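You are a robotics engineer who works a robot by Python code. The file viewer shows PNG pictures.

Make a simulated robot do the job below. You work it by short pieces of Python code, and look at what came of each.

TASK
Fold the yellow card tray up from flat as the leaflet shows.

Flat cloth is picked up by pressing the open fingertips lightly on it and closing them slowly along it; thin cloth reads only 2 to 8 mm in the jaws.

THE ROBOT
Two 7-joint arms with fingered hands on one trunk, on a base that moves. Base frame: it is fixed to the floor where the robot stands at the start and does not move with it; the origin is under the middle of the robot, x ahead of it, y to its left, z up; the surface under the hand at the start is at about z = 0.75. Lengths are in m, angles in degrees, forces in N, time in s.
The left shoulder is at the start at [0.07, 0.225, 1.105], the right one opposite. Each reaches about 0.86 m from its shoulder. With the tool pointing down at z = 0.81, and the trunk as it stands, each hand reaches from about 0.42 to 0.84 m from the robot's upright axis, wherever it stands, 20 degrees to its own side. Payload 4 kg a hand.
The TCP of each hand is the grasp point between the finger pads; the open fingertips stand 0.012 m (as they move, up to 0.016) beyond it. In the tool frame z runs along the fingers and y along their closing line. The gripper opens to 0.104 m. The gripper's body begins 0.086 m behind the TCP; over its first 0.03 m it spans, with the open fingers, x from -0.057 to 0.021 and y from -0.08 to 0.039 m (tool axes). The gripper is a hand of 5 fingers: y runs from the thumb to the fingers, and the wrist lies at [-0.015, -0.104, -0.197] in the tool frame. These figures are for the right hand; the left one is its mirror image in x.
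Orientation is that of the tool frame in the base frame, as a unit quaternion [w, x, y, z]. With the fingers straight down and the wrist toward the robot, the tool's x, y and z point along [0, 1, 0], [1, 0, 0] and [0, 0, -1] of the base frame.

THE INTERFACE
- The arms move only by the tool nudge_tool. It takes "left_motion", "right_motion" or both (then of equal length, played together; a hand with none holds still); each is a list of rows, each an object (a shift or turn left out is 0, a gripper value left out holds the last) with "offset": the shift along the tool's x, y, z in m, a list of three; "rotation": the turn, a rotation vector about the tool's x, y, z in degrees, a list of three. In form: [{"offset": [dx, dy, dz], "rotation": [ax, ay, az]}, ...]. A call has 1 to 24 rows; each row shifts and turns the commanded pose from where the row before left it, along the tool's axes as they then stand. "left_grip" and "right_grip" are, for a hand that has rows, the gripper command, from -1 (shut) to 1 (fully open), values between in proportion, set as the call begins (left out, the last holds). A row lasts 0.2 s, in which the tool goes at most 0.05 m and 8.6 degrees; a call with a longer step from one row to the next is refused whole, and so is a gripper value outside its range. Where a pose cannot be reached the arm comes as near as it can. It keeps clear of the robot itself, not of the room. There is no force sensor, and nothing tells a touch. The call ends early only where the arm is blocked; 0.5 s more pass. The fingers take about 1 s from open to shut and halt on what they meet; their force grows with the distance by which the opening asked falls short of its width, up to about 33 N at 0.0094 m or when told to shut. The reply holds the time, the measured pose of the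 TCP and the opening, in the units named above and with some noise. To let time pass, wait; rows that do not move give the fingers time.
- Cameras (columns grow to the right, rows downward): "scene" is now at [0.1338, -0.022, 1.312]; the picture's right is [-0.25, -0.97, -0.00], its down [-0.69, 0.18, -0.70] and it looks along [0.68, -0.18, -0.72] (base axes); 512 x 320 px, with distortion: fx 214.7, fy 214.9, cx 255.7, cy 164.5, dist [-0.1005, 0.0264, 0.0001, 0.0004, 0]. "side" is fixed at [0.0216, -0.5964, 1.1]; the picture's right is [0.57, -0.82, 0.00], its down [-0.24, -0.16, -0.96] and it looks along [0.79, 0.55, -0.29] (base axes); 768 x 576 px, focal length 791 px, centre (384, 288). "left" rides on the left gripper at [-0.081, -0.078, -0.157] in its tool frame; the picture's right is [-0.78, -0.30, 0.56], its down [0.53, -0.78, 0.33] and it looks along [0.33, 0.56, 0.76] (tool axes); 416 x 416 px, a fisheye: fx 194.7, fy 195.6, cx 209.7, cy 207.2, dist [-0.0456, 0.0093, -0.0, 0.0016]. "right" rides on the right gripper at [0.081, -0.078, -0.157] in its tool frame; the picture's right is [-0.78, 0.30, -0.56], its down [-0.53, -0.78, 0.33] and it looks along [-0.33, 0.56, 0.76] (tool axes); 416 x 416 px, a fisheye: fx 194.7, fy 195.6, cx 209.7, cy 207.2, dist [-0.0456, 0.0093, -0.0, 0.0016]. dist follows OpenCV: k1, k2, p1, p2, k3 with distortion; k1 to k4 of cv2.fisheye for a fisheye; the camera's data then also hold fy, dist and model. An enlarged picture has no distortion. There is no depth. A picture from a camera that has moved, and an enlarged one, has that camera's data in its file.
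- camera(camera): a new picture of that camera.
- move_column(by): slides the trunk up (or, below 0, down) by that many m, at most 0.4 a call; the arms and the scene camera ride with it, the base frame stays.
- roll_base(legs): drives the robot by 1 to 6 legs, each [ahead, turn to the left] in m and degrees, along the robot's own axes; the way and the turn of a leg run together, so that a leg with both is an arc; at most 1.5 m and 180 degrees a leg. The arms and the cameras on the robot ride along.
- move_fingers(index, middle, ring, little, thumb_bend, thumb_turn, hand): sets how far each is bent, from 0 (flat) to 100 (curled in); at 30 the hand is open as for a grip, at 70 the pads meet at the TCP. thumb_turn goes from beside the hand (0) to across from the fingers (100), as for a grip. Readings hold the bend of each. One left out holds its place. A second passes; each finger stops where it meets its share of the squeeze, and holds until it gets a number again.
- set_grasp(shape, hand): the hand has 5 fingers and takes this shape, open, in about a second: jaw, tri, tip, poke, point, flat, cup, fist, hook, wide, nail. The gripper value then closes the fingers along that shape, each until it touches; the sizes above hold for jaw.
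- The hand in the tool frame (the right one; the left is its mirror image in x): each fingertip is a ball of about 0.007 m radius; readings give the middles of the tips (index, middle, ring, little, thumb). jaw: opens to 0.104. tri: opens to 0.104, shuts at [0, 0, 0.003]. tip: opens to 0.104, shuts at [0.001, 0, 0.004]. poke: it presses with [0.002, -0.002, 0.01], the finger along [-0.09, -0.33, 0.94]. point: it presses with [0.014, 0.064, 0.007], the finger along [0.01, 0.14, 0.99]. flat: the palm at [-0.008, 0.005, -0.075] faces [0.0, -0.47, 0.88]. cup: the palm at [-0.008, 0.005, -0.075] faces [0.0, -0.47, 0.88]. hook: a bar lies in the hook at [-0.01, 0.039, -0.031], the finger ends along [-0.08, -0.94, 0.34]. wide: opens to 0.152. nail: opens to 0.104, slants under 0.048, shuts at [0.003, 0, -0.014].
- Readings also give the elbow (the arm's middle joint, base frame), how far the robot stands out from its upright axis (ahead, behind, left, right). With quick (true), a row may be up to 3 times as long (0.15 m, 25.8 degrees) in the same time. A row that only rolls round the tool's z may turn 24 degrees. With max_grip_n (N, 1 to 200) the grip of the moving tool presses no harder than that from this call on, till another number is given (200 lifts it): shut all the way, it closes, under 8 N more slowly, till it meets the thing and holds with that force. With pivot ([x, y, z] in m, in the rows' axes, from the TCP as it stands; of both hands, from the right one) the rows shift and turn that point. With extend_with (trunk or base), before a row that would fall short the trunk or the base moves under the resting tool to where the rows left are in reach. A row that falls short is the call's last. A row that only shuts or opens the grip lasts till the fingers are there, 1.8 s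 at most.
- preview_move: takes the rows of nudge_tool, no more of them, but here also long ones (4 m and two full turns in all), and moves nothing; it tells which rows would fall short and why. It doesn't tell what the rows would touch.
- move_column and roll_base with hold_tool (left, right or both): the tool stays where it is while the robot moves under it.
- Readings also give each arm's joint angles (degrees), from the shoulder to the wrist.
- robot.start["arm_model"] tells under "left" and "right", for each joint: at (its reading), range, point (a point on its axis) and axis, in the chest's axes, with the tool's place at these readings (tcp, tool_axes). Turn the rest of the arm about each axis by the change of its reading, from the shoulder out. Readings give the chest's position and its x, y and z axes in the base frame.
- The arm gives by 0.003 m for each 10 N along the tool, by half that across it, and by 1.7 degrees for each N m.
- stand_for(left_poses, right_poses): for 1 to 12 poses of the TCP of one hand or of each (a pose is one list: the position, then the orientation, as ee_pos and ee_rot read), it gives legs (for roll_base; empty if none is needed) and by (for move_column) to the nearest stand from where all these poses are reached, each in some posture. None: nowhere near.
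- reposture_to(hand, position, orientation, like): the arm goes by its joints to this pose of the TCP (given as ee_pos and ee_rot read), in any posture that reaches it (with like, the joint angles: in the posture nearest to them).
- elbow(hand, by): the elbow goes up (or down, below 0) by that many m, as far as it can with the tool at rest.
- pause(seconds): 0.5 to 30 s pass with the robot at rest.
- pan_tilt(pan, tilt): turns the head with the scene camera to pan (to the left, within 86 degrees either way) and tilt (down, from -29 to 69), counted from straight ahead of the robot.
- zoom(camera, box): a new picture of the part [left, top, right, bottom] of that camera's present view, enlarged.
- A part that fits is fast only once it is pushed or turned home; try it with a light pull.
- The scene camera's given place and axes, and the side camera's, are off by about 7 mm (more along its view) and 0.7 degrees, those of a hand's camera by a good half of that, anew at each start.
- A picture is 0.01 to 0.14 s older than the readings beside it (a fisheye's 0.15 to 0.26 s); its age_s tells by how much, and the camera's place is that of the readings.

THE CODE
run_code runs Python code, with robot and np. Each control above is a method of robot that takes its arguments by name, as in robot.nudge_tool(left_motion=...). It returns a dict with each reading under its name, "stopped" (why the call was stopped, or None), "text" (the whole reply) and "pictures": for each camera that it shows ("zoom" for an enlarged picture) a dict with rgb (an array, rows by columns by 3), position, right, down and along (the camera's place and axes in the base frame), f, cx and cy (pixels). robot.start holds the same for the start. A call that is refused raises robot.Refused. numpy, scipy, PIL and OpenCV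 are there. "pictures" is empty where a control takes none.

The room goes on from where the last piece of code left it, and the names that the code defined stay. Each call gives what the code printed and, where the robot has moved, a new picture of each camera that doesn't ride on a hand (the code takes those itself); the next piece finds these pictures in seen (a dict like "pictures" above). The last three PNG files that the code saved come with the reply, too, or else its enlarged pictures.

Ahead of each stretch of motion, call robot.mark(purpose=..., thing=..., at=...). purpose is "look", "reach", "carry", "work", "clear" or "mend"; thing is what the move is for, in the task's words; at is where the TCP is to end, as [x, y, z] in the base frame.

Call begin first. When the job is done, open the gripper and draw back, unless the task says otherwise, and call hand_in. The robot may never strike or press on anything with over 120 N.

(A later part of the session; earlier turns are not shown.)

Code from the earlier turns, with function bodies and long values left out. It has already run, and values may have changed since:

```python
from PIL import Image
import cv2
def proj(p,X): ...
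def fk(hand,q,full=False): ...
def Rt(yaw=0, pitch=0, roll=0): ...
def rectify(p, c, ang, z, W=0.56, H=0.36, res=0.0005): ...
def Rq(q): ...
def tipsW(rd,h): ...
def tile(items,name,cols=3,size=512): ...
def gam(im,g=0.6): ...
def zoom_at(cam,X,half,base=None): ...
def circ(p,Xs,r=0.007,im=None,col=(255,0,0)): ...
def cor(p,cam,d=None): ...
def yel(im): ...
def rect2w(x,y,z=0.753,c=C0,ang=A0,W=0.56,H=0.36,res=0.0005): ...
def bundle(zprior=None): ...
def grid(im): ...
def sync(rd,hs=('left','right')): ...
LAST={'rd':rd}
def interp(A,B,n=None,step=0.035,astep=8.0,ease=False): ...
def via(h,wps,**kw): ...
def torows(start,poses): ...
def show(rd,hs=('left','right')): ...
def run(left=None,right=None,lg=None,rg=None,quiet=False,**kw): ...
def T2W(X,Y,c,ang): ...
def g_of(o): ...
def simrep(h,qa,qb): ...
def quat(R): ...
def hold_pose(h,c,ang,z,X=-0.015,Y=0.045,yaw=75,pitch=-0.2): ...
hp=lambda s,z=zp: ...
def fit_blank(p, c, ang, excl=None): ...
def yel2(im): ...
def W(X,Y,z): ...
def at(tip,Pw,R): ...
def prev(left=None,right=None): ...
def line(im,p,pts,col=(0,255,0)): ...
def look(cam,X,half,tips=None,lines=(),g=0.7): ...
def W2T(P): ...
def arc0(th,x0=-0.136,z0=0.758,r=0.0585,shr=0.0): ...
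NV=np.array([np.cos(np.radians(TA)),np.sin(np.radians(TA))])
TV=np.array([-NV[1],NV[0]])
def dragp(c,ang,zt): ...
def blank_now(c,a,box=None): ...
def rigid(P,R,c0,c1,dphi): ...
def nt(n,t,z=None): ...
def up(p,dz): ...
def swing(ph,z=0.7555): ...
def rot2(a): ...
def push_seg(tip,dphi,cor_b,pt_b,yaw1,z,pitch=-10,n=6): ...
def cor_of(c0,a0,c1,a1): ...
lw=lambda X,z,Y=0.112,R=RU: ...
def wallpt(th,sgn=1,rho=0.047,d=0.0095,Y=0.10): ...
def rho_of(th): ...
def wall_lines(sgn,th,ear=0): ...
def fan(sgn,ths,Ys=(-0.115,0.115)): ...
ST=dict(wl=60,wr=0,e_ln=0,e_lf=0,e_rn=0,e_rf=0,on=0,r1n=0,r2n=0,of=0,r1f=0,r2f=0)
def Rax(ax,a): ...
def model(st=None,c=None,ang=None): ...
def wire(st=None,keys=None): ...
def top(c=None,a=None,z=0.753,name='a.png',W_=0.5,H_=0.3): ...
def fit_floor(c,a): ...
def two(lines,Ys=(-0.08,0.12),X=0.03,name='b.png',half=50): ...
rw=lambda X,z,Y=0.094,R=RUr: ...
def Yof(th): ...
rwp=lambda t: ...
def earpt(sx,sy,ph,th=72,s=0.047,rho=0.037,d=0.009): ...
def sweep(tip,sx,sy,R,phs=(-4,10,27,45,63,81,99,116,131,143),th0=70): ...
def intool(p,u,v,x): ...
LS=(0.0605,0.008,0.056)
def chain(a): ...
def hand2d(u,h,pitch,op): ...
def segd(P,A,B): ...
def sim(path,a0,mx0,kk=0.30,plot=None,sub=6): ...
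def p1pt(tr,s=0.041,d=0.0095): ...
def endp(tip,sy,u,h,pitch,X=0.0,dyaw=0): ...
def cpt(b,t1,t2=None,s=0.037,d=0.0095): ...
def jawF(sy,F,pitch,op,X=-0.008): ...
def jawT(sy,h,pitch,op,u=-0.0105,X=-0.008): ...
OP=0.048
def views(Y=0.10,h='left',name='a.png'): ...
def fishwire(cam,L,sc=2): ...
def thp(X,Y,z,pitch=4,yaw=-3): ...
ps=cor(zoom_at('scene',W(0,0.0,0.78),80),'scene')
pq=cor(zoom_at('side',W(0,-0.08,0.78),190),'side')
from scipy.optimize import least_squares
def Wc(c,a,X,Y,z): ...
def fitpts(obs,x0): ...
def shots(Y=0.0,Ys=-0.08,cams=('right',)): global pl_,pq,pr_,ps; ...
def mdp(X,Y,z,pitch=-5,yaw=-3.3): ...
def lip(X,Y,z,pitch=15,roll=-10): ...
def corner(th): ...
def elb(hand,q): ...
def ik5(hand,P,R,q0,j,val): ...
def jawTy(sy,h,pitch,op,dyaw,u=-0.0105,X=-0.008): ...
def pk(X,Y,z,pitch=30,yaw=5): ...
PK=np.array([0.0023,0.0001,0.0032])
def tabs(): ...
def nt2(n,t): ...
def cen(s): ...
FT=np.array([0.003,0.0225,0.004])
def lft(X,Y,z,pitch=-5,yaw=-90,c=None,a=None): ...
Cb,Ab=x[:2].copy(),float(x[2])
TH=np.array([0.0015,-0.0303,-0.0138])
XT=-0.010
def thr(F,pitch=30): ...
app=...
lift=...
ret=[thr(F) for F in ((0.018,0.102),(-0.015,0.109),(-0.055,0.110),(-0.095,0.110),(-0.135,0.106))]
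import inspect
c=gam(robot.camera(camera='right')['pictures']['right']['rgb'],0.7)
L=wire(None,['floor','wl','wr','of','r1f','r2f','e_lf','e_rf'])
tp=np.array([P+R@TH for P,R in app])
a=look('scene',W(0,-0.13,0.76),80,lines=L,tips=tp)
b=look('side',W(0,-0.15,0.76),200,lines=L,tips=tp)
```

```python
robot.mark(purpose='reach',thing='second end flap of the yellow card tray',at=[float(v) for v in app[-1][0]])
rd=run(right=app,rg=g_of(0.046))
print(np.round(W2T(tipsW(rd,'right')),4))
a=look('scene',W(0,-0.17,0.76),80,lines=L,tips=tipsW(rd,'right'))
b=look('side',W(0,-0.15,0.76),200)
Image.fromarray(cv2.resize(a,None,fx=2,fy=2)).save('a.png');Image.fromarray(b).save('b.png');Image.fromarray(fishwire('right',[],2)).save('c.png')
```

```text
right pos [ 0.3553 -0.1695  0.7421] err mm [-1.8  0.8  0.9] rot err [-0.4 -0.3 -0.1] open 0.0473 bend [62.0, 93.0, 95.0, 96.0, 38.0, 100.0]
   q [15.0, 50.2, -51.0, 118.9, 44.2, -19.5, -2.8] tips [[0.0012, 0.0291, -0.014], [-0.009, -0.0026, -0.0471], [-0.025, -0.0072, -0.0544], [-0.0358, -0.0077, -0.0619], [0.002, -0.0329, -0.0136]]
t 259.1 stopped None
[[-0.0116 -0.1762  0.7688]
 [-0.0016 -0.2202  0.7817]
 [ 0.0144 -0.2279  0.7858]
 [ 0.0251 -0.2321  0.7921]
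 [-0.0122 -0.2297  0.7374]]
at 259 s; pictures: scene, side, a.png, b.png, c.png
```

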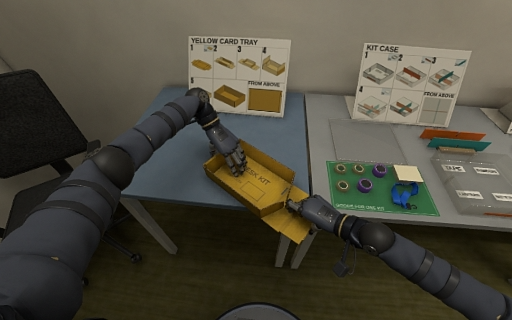

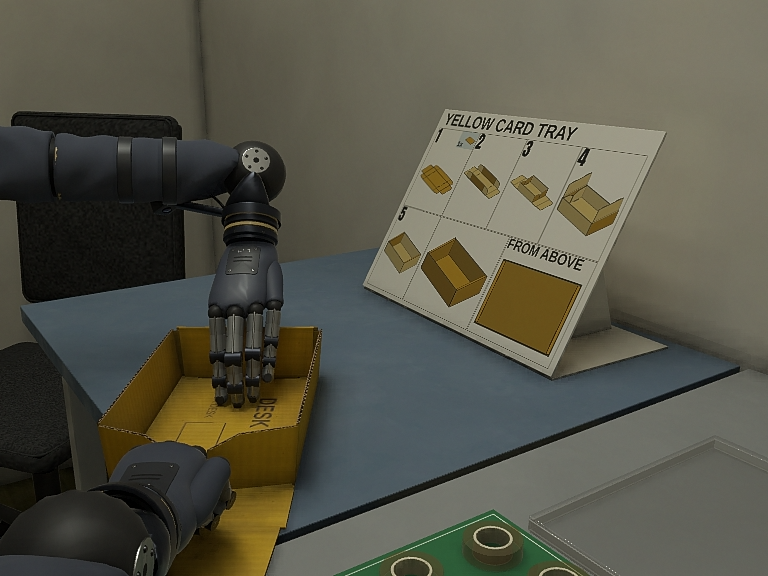

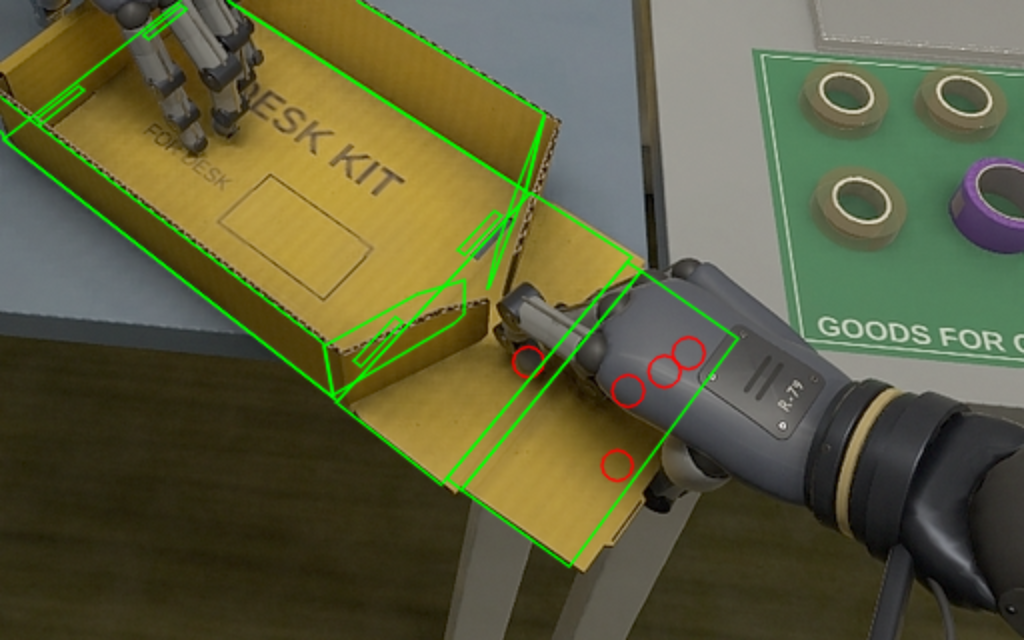

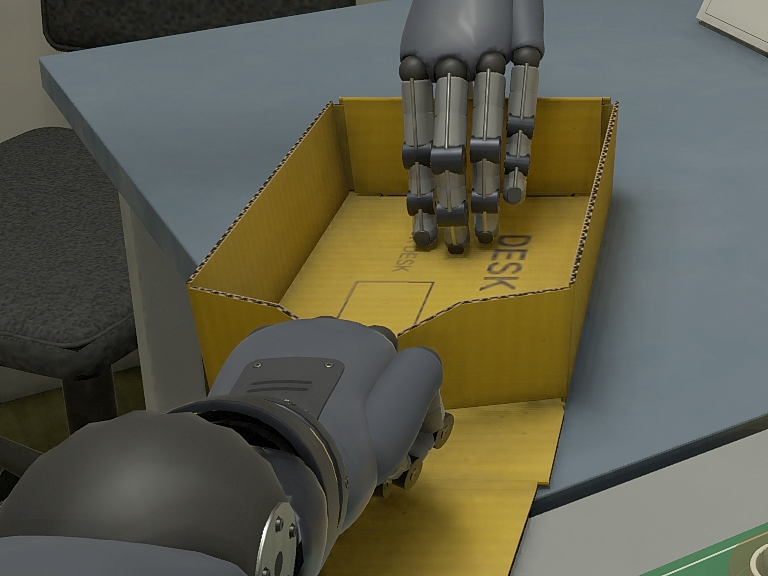

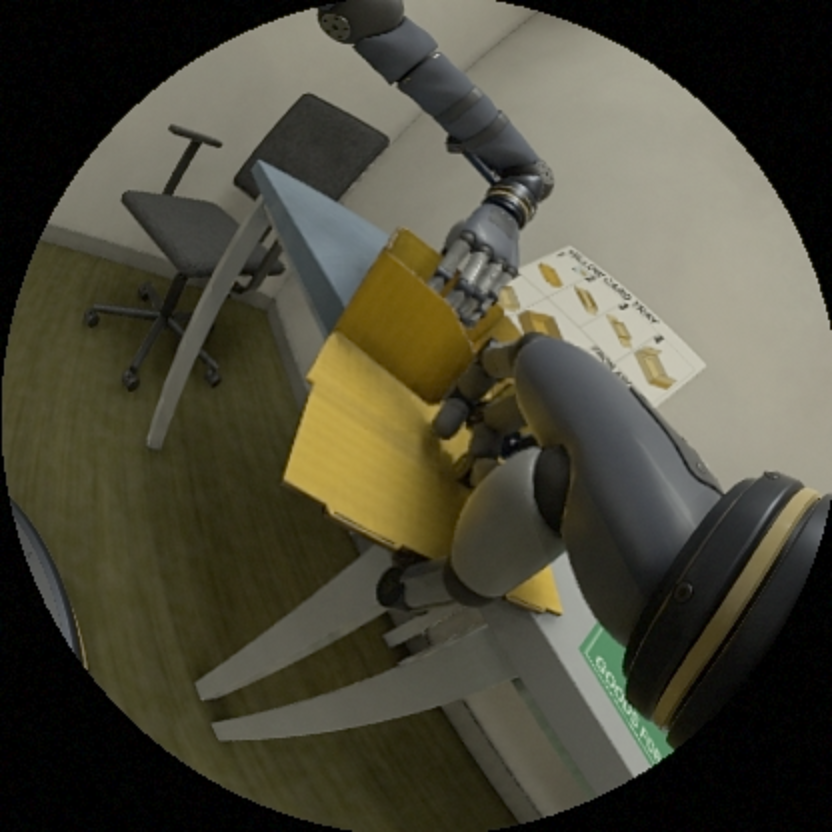

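```python
show(rd,['left']); print(np.round(W2T(tipsW(rd,'left')),4)); print(rd['text'][-900:])
shots(0,-0.05)
```

```text
left pos [ 0.5926 -0.01    0.7655] err mm [ 0.3 -1.3  8.5] rot err [-2.1  1.4 -0.1] open 0.1042 bend [30.0, 27.0, 30.0, 32.0, 29.0, 97.0]
   q [67.8, 22.3, -66.5, 46.2, 98.8, -94.1, -104.6] tips [[-0.0055, 0.0586, 0.0032], [0.012, 0.0657, 0.0031], [0.0261, 0.0587, -0.0004], [0.0435, 0.056, -0.0183], [0.0006, -0.0604, 0.0014]]
t 259.1 stopped None
[[-0.0142  0.0332  0.7595]
 [ 0.0033  0.026   0.7595]
 [ 0.0173  0.0329  0.7636]
 [ 0.0344  0.0347  0.7818]
 [-0.0081  0.1519  0.7669]]
 0.0014]]
left_joint angles: [67.8, 22.3, -66.5, 46.2, 98.8, -94.1, -104.6]
left_elbow: [0.4359, 0.2234, 0.9966]
right_ee_pos: [0.3553, -0.1695, 0.7421]
right_ee_rot: [0.125, 0.452, 0.854, 0.227]
right_opening: 0.0473
right_shape: nail
right_bend: [62.0, 93.0, 95.0, 96.0, 38.0, 100.0]
right_fingertips: [[0.0012, 0.0291, -0.014], [-0.009, -0.0026, -0.0471], [-0.025, -0.0072, -0.0544], [-0.0358, -0.0077, -0.0619], [0.002, -0.0329, -0.0136]]
right_joint angles: [15.0, 50.2, -51.0, 118.9, 44.2, -19.5, -2.8]
right_elbow: [-0.0575, -0.4446, 0.8948]
right joints allow a turn about the tool's z of: [70.0, -10.0]
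trunk travel left (down, up): [-0.601, 0.339]
robot x, y, heading: [-0.022, 0.0392, -20.9]
stands out: [0.711, 0.27, 0.407, 0.547]
chest position: [-0.0242, 0.0427, 1.1071]
chest axes: [[0.9341, -0.357, 0.0023], [0.357, 0.9341, 0.0007], [-0.0023, 0.0002, 1.0]]
head pan, tilt: [6.0, 50.0]
at 259 s; pictures: a.png, b.png, c.png
```

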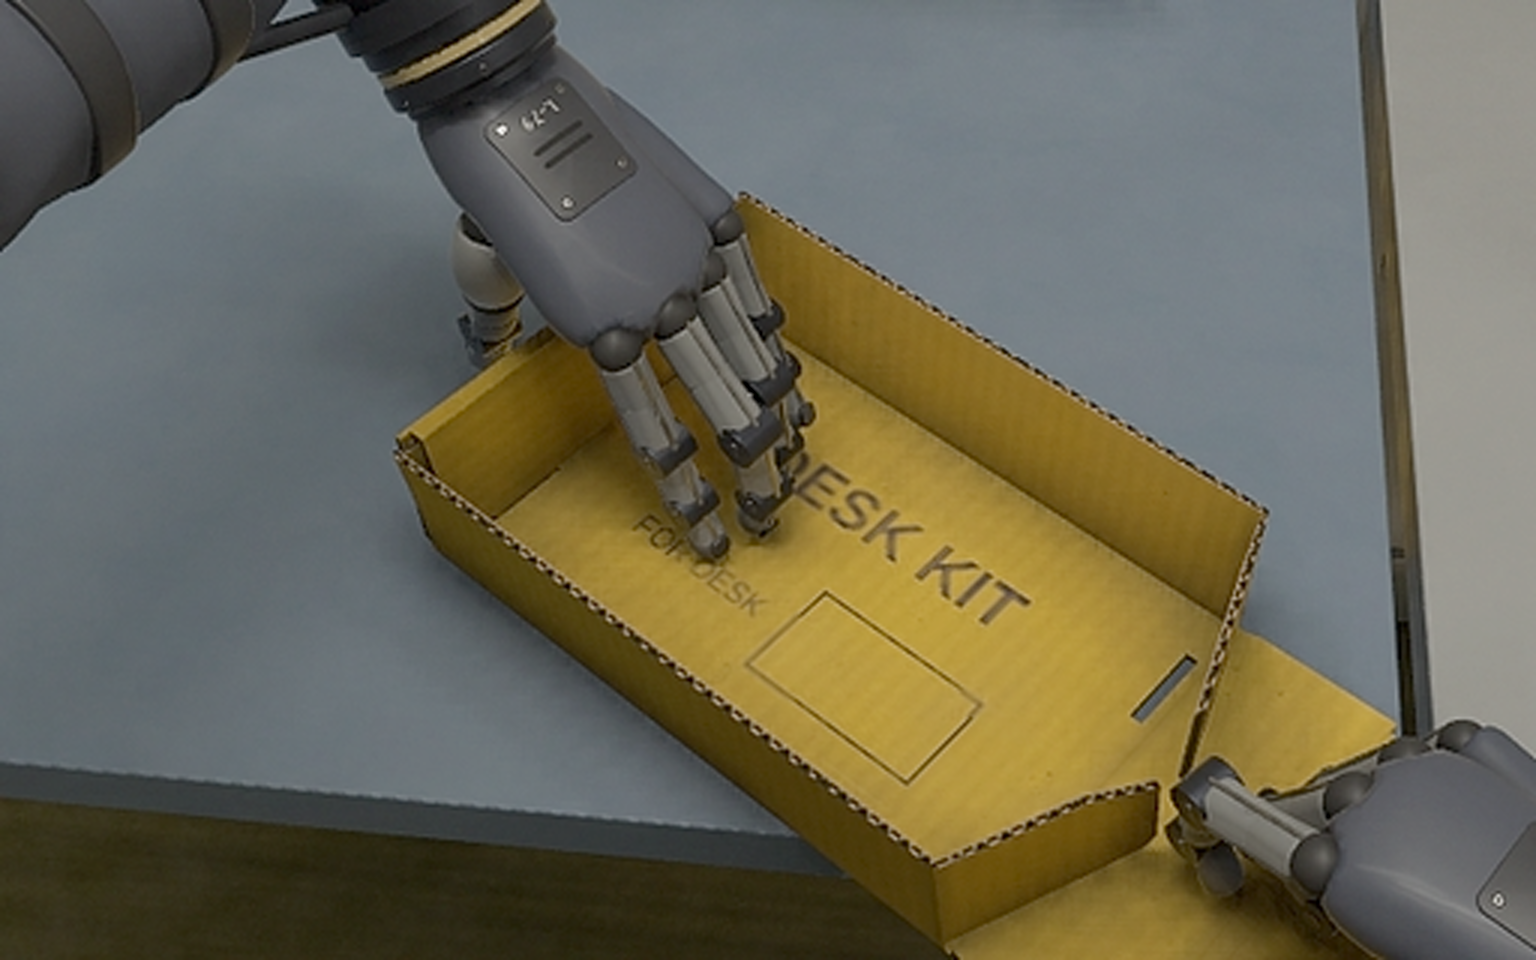

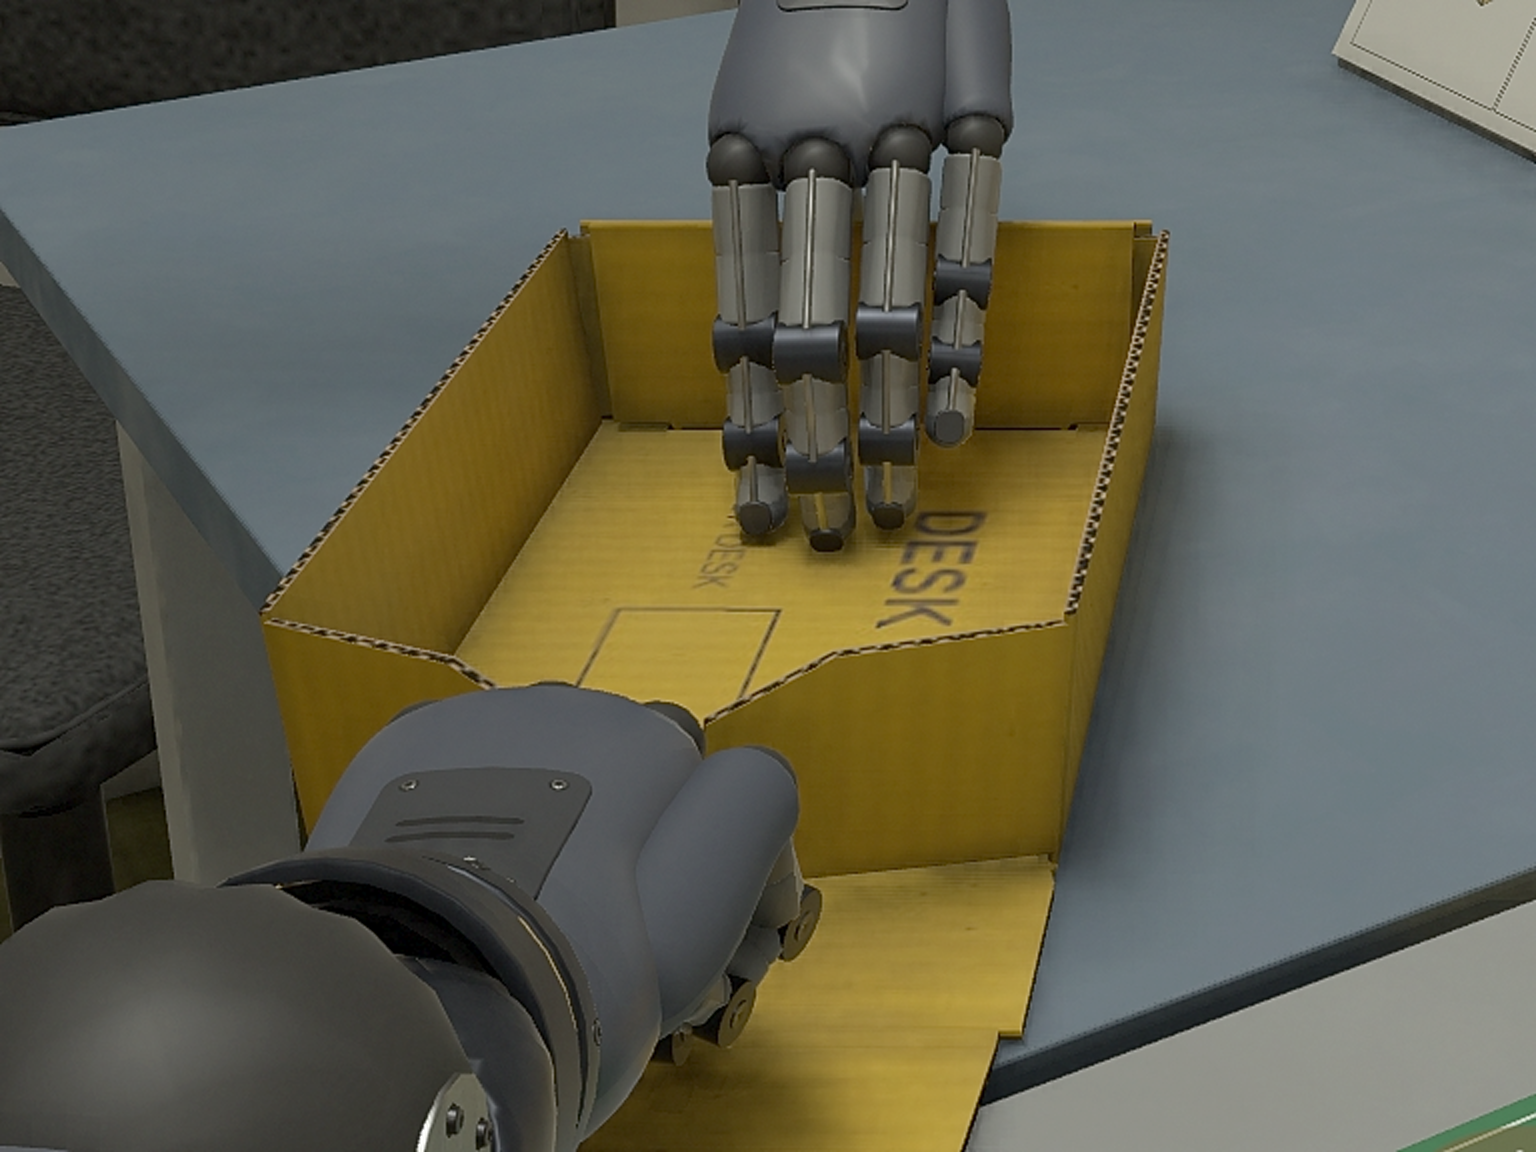

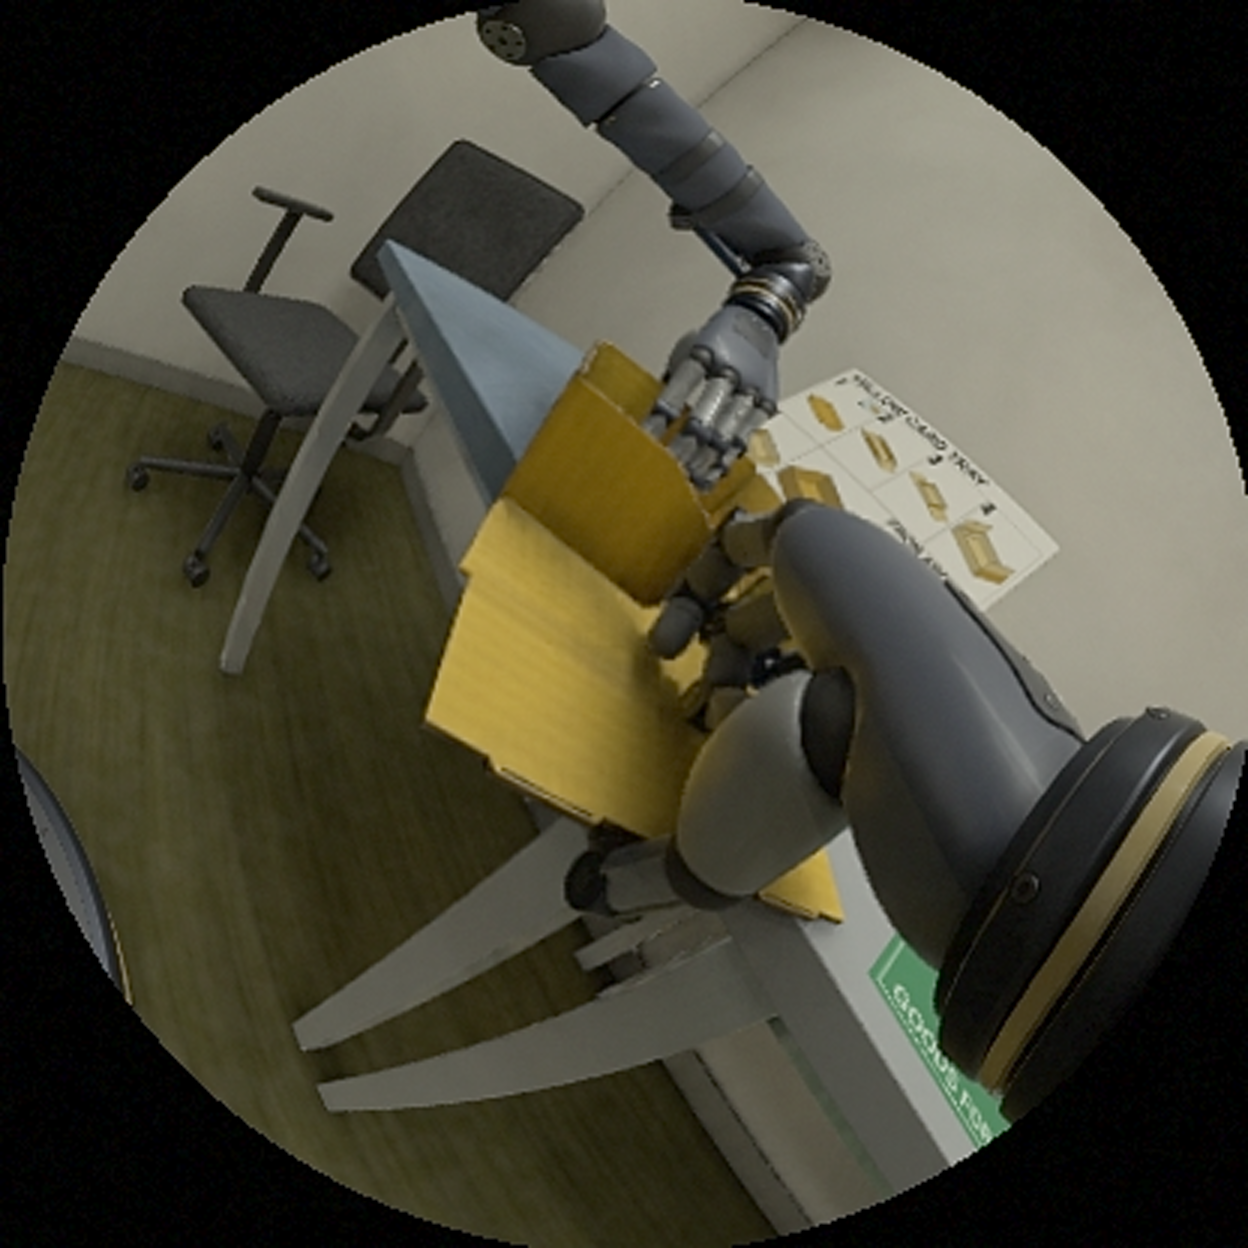

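```python
obs=[(ps,3,(397,452),('w',-1,1)),(ps,3,(933,866),('w',-1,-1)),(ps,3,(742,196),('w',1,1)),(ps,3,(1266,512),('w',1,-1)),
(pq,2,(565,232),('w',-1,1)),(pq,2,(265,613),('w',-1,-1)),(pq,2,(1166,232),('w',1,1)),(pq,2,(1072,615),('w',1,-1))]
x=fitpts(obs,[Cb[0],Cb[1],Ab,85,84]); print(W2T(np.r_[x[:2],0.75]), x[2]-Ab)
```

```text
[  0.5185  -0.0779 -55.9409  88.834   80.3883] res mm [ 0.2  1.2 -0.2 -0.5  0.7 -0.3  0.2  0.1 -0.1  0.1  0.4 -0.9 -0.2  0.1
 -0.4 -1. ]
[[ 0.0058 -0.0079  0.75  ]] -0.13917133464276077
at 259 s; pictures: none, as the robot has not moved
```

```python
obs2=obs+[(pq,2,(1021,1035),('p',0.0775,-0.178,0.753)),(pq,2,(1054,872),('p',0.0775,-0.1195,0.753)),(ps,3,(1395,725),('p',0.0775,-0.178,0.753)),(ps,3,(1188,657),('p',0.056,-0.110,0.753))]
x=fitpts(obs2,[Cb[0],Cb[1],Ab,85,84]); print(W2T(np.r_[x[:2],0.75]), x[2]-Ab)
```

```text
[  0.5163  -0.0744 -55.8637  84.6824  84.4038] res mm [-0.1  1.  -0.2 -0.8  0.5 -0.2  0.1  0.  -0.3 -0.5  0.4 -1.4 -0.3  0.2
 -0.2 -0.9 -0.3 -0.7  0.3 -0.6  1.3  1.   0.1  0. ]
[[ 0.0016 -0.0078  0.75  ]] -0.062020366618156686
at 259 s; pictures: none, as the robot has not moved
```

```python
d=np.r_[x[:2]-np.array(Cb),0]; Cb=np.array(x[:2]); Ab=float(x[2])
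lift=[(P+d,R) for P,R in lift]; ret=[(P+d,R) for P,R in ret]
if prev(right=lift):
    robot.mark(purpose='work',thing='second end wall of the yellow card tray',at=[float(v) for v in lift[7][0]])
    rd=run(right=lift[:8])
    show(rd,['left'])
    print(np.round(W2T(tipsW(rd,'right')),4))
    L=wire(None,['floor','wl','wr'])
    a=look('scene',W(0,-0.08,0.79),80,lines=L,tips=tipsW(rd,'right'))
    b=look('side',W(0,-0.1,0.80),200,lines=L)
    Image.fromarray(cv2.resize(a,None,fx=2,fy=2)).save('a.png');Image.fromarray(b).save('b.png');Image.fromarray(fishwire('right',[],2)).save('c.png')
```

```text
every row is in reach
right pos [ 0.433  -0.1188  0.8619] err mm [ 0.1  2.  -1.8] rot err [-0.3 -0.4 -0.1] open 0.0458 bend [61.0, 93.0, 95.0, 96.0, 39.0, 100.0]
   q [32.3, 34.7, -47.6, 121.4, 42.4, -45.0, 8.0] tips [[0.0008, 0.0298, -0.0138], [-0.0086, -0.0042, -0.0468], [-0.025, -0.0072, -0.0544], [-0.0358, -0.0077, -0.0619], [0.001, -0.0312, -0.015]]
t 262.0 stopped None
left pos [ 0.5901 -0.0132  0.7656] err mm [-2.2 -4.5  8.6] rot err [-2.2  1.8 -0.2] open 0.1042 bend [30.0, 29.0, 30.0, 31.0, 30.0, 97.0]
   q [67.6, 22.2, -66.4, 46.7, 99.0, -94.0, -104.2] tips [[-0.0055, 0.0586, 0.0032], [0.0106, 0.0611, 0.0032], [0.0261, 0.0587, -0.0004], [0.043, 0.0564, -0.0189], [0.0, -0.0596, 0.0014]]
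t 262.0 stopped None
[[-0.011  -0.075   0.8888]
 [-0.0017 -0.121   0.9003]
 [ 0.0146 -0.1274  0.9055]
 [ 0.0254 -0.1316  0.9118]
 [-0.011  -0.1283  0.8592]]
at 262 s; pictures: scene, side, a.png, b.png, c.png
```

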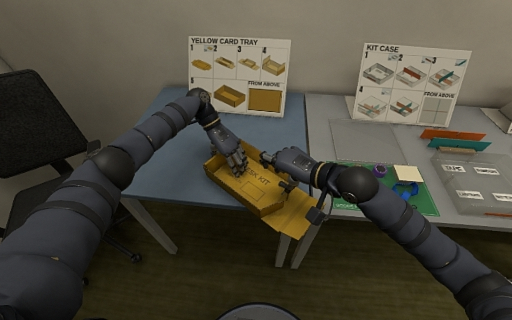

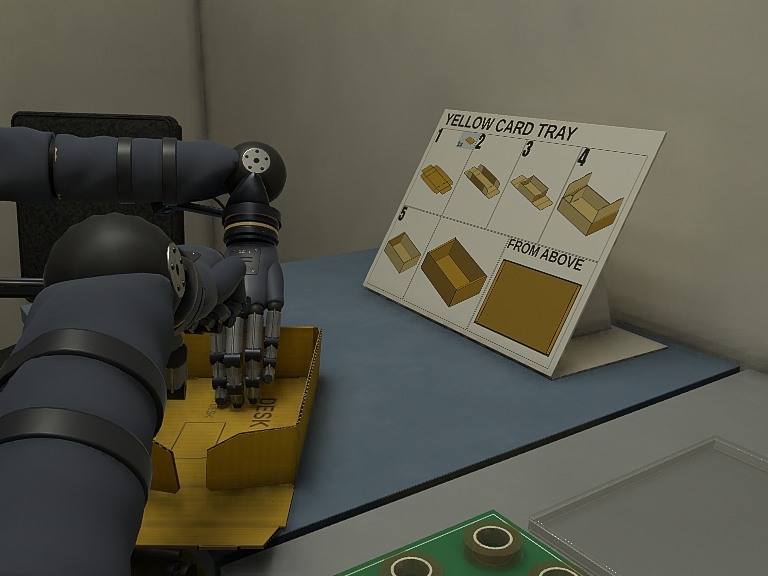

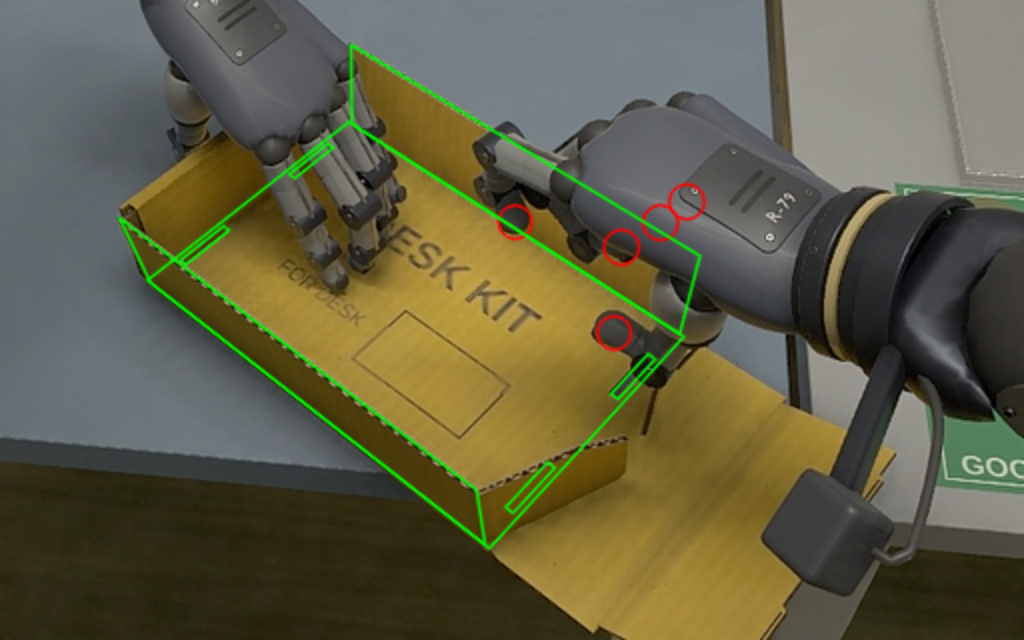

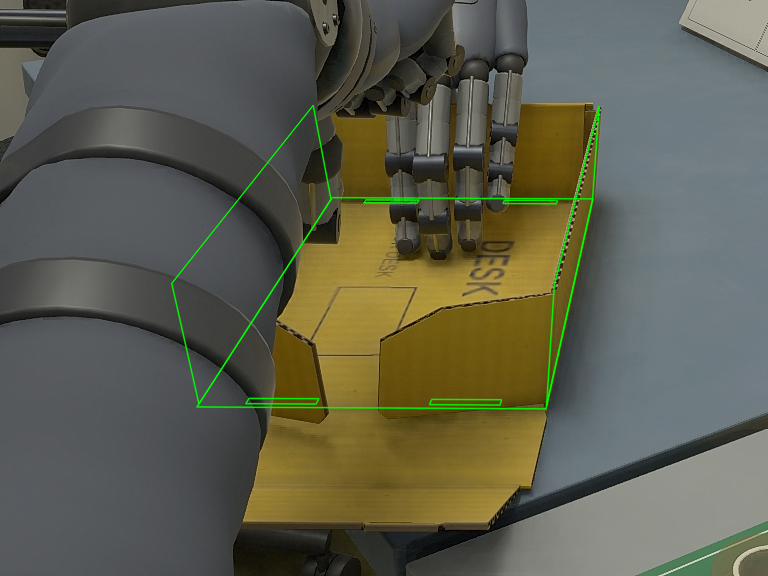

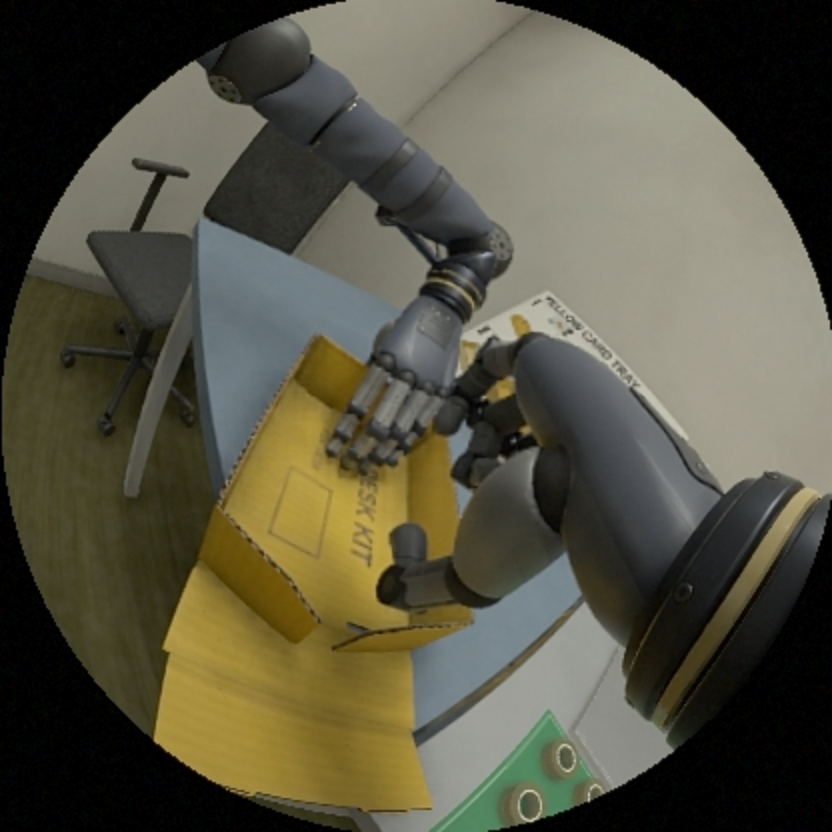

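```python
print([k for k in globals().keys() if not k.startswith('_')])
shots(-0.10,-0.1)
Image.fromarray(look('side',W(0,0.11,0.78),100)).save('c.png')
```

```text
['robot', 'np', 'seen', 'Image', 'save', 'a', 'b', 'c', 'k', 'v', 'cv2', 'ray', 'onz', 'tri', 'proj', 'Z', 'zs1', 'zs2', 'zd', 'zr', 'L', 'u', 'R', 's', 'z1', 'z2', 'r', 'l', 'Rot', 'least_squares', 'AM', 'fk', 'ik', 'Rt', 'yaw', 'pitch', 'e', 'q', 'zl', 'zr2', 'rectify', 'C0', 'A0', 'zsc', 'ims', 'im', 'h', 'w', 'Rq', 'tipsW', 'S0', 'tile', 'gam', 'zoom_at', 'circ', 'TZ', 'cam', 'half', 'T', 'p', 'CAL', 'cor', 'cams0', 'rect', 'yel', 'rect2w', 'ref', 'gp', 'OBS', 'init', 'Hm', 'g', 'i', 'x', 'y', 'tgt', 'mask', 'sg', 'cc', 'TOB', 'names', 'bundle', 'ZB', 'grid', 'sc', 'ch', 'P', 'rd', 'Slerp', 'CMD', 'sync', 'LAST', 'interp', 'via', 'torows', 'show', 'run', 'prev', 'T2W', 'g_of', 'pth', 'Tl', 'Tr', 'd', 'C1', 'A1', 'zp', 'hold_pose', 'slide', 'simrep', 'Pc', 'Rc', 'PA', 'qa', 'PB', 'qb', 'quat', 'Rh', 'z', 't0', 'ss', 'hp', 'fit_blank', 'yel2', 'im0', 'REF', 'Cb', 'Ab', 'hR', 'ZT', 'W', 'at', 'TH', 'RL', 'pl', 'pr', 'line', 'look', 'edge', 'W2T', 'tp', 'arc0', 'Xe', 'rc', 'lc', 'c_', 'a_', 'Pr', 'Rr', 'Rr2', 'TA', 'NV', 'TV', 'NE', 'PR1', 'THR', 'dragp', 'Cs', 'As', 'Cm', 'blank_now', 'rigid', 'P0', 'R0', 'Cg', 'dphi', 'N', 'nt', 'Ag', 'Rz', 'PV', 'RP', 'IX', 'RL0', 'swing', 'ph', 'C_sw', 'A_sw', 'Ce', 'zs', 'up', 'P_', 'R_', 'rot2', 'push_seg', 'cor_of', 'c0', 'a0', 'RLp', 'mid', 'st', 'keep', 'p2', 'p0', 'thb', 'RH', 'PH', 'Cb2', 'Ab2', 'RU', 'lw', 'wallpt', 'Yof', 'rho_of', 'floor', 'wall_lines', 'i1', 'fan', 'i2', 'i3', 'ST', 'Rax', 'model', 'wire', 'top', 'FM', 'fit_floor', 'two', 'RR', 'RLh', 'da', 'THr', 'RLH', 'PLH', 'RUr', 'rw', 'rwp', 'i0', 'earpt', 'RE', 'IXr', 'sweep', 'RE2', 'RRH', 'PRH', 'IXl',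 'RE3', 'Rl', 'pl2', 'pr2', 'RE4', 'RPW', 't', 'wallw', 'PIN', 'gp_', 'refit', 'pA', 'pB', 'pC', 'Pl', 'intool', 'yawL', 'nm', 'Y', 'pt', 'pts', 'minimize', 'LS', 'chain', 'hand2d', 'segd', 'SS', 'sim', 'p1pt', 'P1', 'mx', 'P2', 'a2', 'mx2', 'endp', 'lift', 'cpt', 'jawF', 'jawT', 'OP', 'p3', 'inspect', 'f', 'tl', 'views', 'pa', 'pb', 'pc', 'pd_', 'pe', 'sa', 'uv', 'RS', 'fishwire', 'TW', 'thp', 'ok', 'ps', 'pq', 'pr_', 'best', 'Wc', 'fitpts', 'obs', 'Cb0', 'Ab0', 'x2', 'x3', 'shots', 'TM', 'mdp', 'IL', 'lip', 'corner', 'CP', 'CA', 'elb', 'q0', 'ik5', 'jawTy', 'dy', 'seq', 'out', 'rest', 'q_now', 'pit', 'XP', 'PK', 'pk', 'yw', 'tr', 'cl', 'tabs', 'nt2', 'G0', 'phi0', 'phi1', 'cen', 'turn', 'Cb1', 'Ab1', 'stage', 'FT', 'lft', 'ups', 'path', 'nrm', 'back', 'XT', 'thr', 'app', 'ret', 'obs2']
at 262 s; pictures: a.png, b.png, c.png
```

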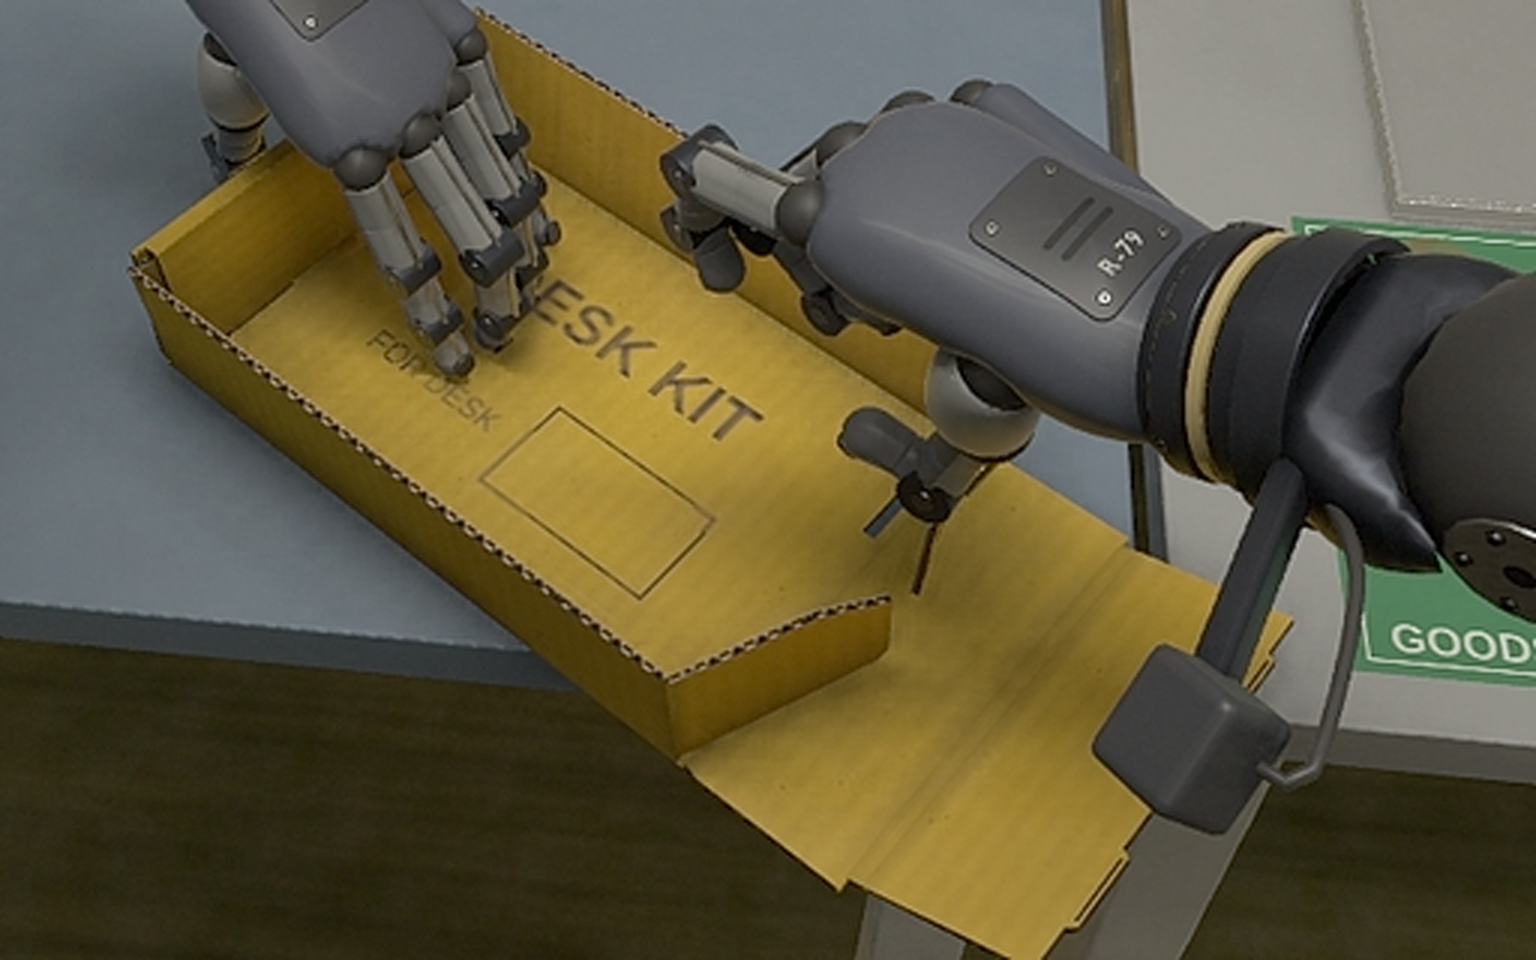

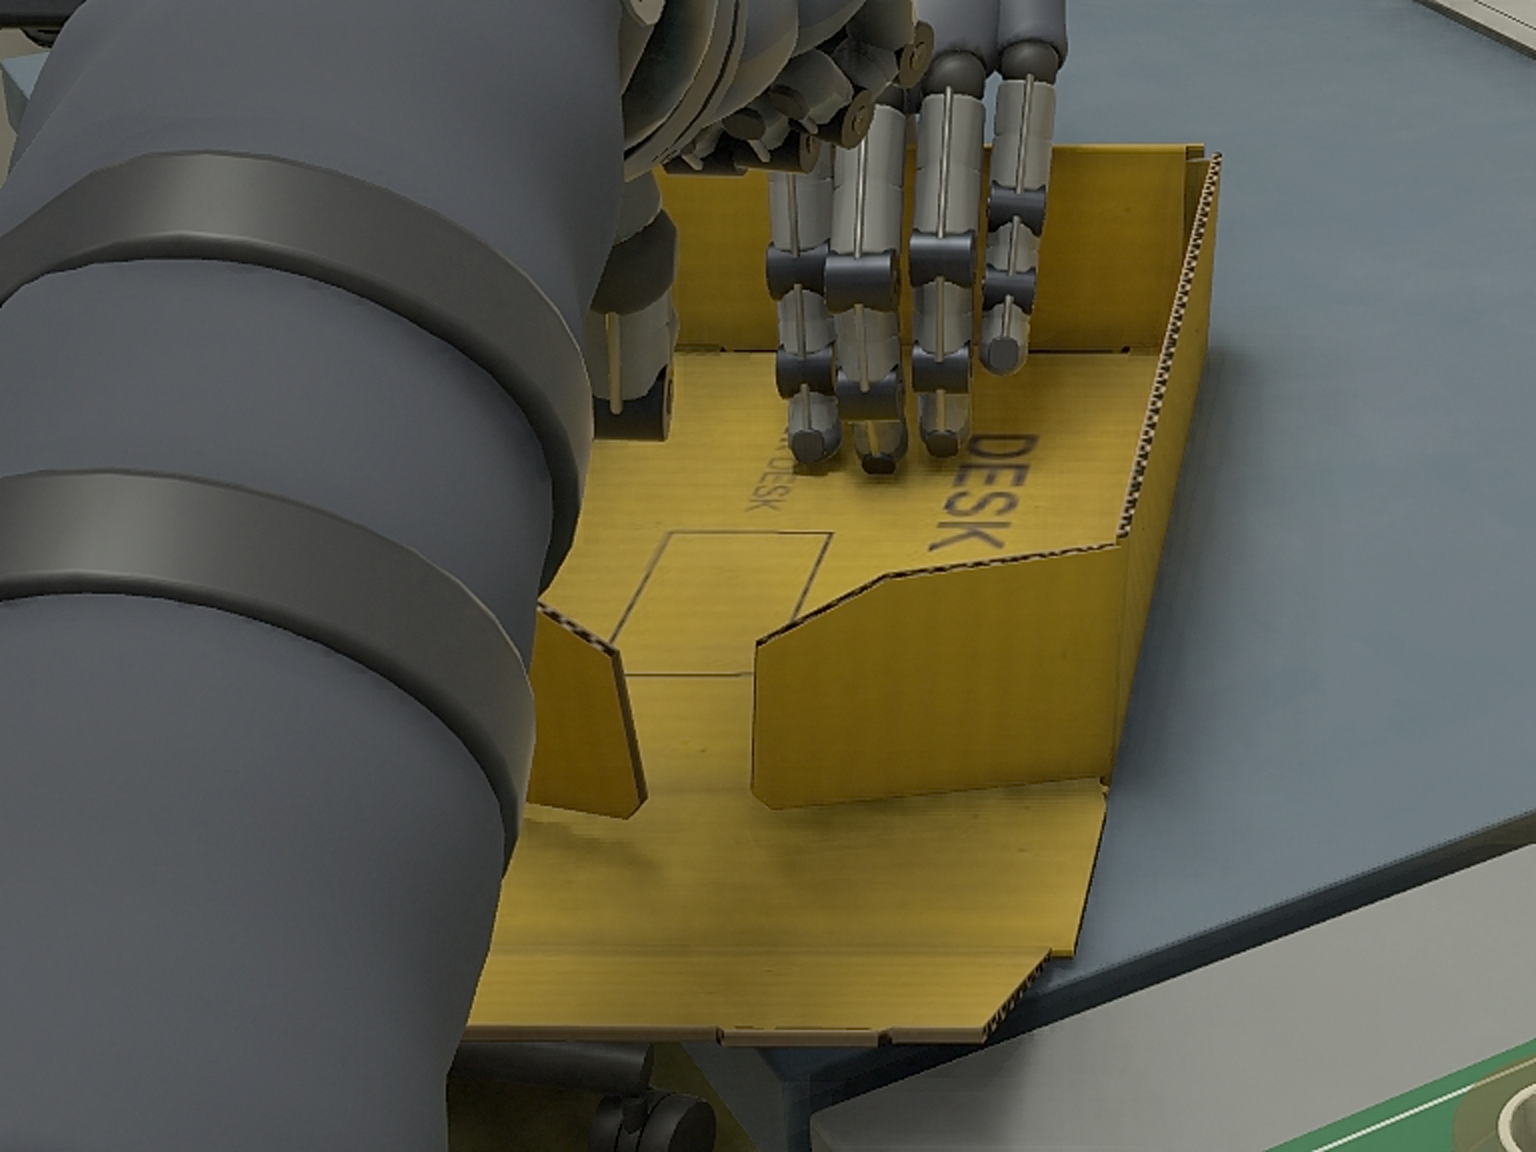

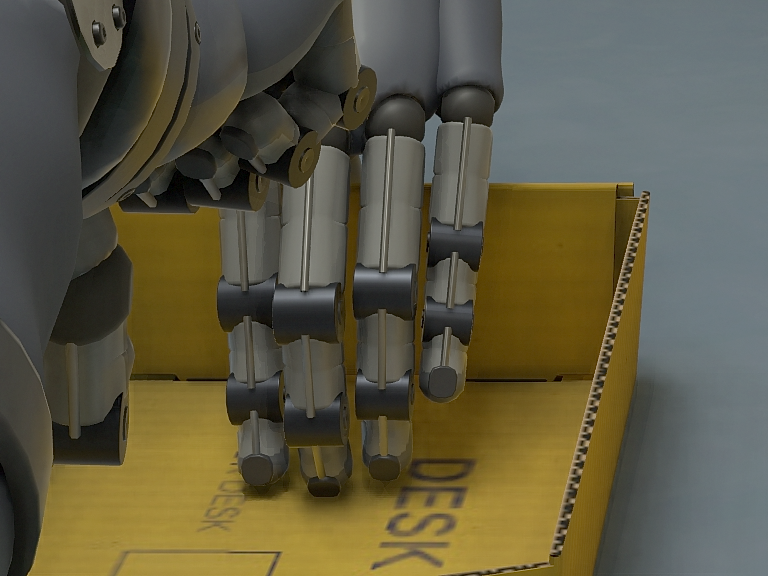

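```python
print(LS)
def fitst(obs,keys,x0,free_pose=True):
    def M(x):
        st=dict(zip(keys,x[3:])); 
        if 'rf' in st: st['r1f']=st['r2f']=st['rf']
        return model(st,x[:2],x[2])
    def res(x):
        m=M(x); out=[]
        for p,s,uv,(k,i) in obs:
            P=m[k][i]; out.append((proj(p,P)[0]-(np.array(uv)+0.5)/s+0.5)*np.linalg.norm(P-p['position'])/p['f']*1000)
        return np.concatenate(out+[0.01*(x[3:]-np.array(x0))])
    r=least_squares(res,[Cb[0],Cb[1],Ab]+list(x0),x_scale=[.01,.01,5]+[5]*len(keys))
    print('shift',np.round(W2T(np.r_[r.x[:2],0])[0,:2],4),round(r.x[2]-Ab,2),dict(zip(keys,r.x[3:].round(1))),'res',r.fun[:-len(keys)].round(1)); return r.x
# wl: idx 0 (Y+,floor),1 (Y+,top),2 (Y-,top),3 (Y-,floor); ear: 2 = top knee, 3 = tip top, 4 = tip bottom
obs=[(ps,3,(131,272),('wr',1)),(ps,3,(670,680),('wr',2)),(ps,3,(478,12),('wl',1)),(pq,2,(1216,155),('wl',1)),(pq,2,(1123,540),('wl',2)),
(ps,3,(889,599),('e_rf',3)),(ps,3,(824,606),('e_rf',2)),(pq,2,(616,652),('e_rf',3)),(pq,2,(646,800),('e_rf',4)),
(pq,2,(757,645),('e_lf',3)),(pq,2,(885,577),('e_lf',2)),(pq,2,(752,792),('e_lf',4)),(ps,3,(917,592),('e_lf',4)),
(ps,3,(840,890),('of',2)),(ps,3,(1127,543),('of',1)),(pq,2,(1074,952),('of',1)),(pq,2,(985,1032),('r2f',1)),(ps,3,(1292,622),('r2f',1))]
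x=fitst(obs,['wl','wr','e_lf','e_rf','of','rf'],[85,84,71,71,0,10])
```

```text
(0.0605, 0.008, 0.056)
shift [-0.0004 -0.    ] 0.06 {'wl': np.float64(85.4), 'wr': np.float64(85.3), 'e_lf': np.float64(69.2), 'e_rf': np.float64(66.1), 'of': np.float64(-0.1), 'rf': np.float64(11.7)} res [ 0.6 -1.6 -0.6 -1.6 -1.  -0.4 -0.9 -1.2 -0.9 -2.8  0.9 -0.6 -2.   1.7
  0.2 -1.  -0.5  0.1  0.3 -1.3  0.4 -2.   0.6 -0.2  0.7  1.4  1.1  1.
  1.4  0.4 -0.6  0.6  0.1 -0.3  2.2  0. ]
at 262 s; pictures: none, as the robot has not moved
```

```python
def earT(sx,ph,dy=None,rho=0.046,s=0.043,pitch=30):
    dy=-sx*20*np.clip((ph-60)/110,0,1) if dy is None else dy
    return at(TH,earpt(sx,-1,ph,th=85,s=s,rho=rho,d=0.0085),Rt(Ab+90+dy,pitch))
e0=earT(-1,50)
pre=via('right',[up(e0,0.03),e0],step=0.03) if 'step' in inspect.signature(interp).parameters else None
sw=[earT(-1,p) for p in (68,88,108,126,142,156,166)]
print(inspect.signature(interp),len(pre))
ok=prev(right=pre+sw+[earT(-1,174)]+[earT(-1,p) for p in (150,120,90,65)]+[earT(1,50)])
q=np.array(LAST['rd']['right_joint angles'])
for P,R in pre+sw: print(np.round(W2T(P+R@TH),4))
```

```text
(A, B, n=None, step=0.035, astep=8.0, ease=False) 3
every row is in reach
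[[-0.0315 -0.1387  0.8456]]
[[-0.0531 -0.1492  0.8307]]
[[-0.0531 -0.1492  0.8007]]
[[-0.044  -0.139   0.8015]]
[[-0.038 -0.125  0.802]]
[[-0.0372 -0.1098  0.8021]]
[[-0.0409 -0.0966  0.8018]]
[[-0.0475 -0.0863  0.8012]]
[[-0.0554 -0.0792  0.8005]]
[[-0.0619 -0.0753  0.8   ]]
at 262 s; pictures: scene, side
```

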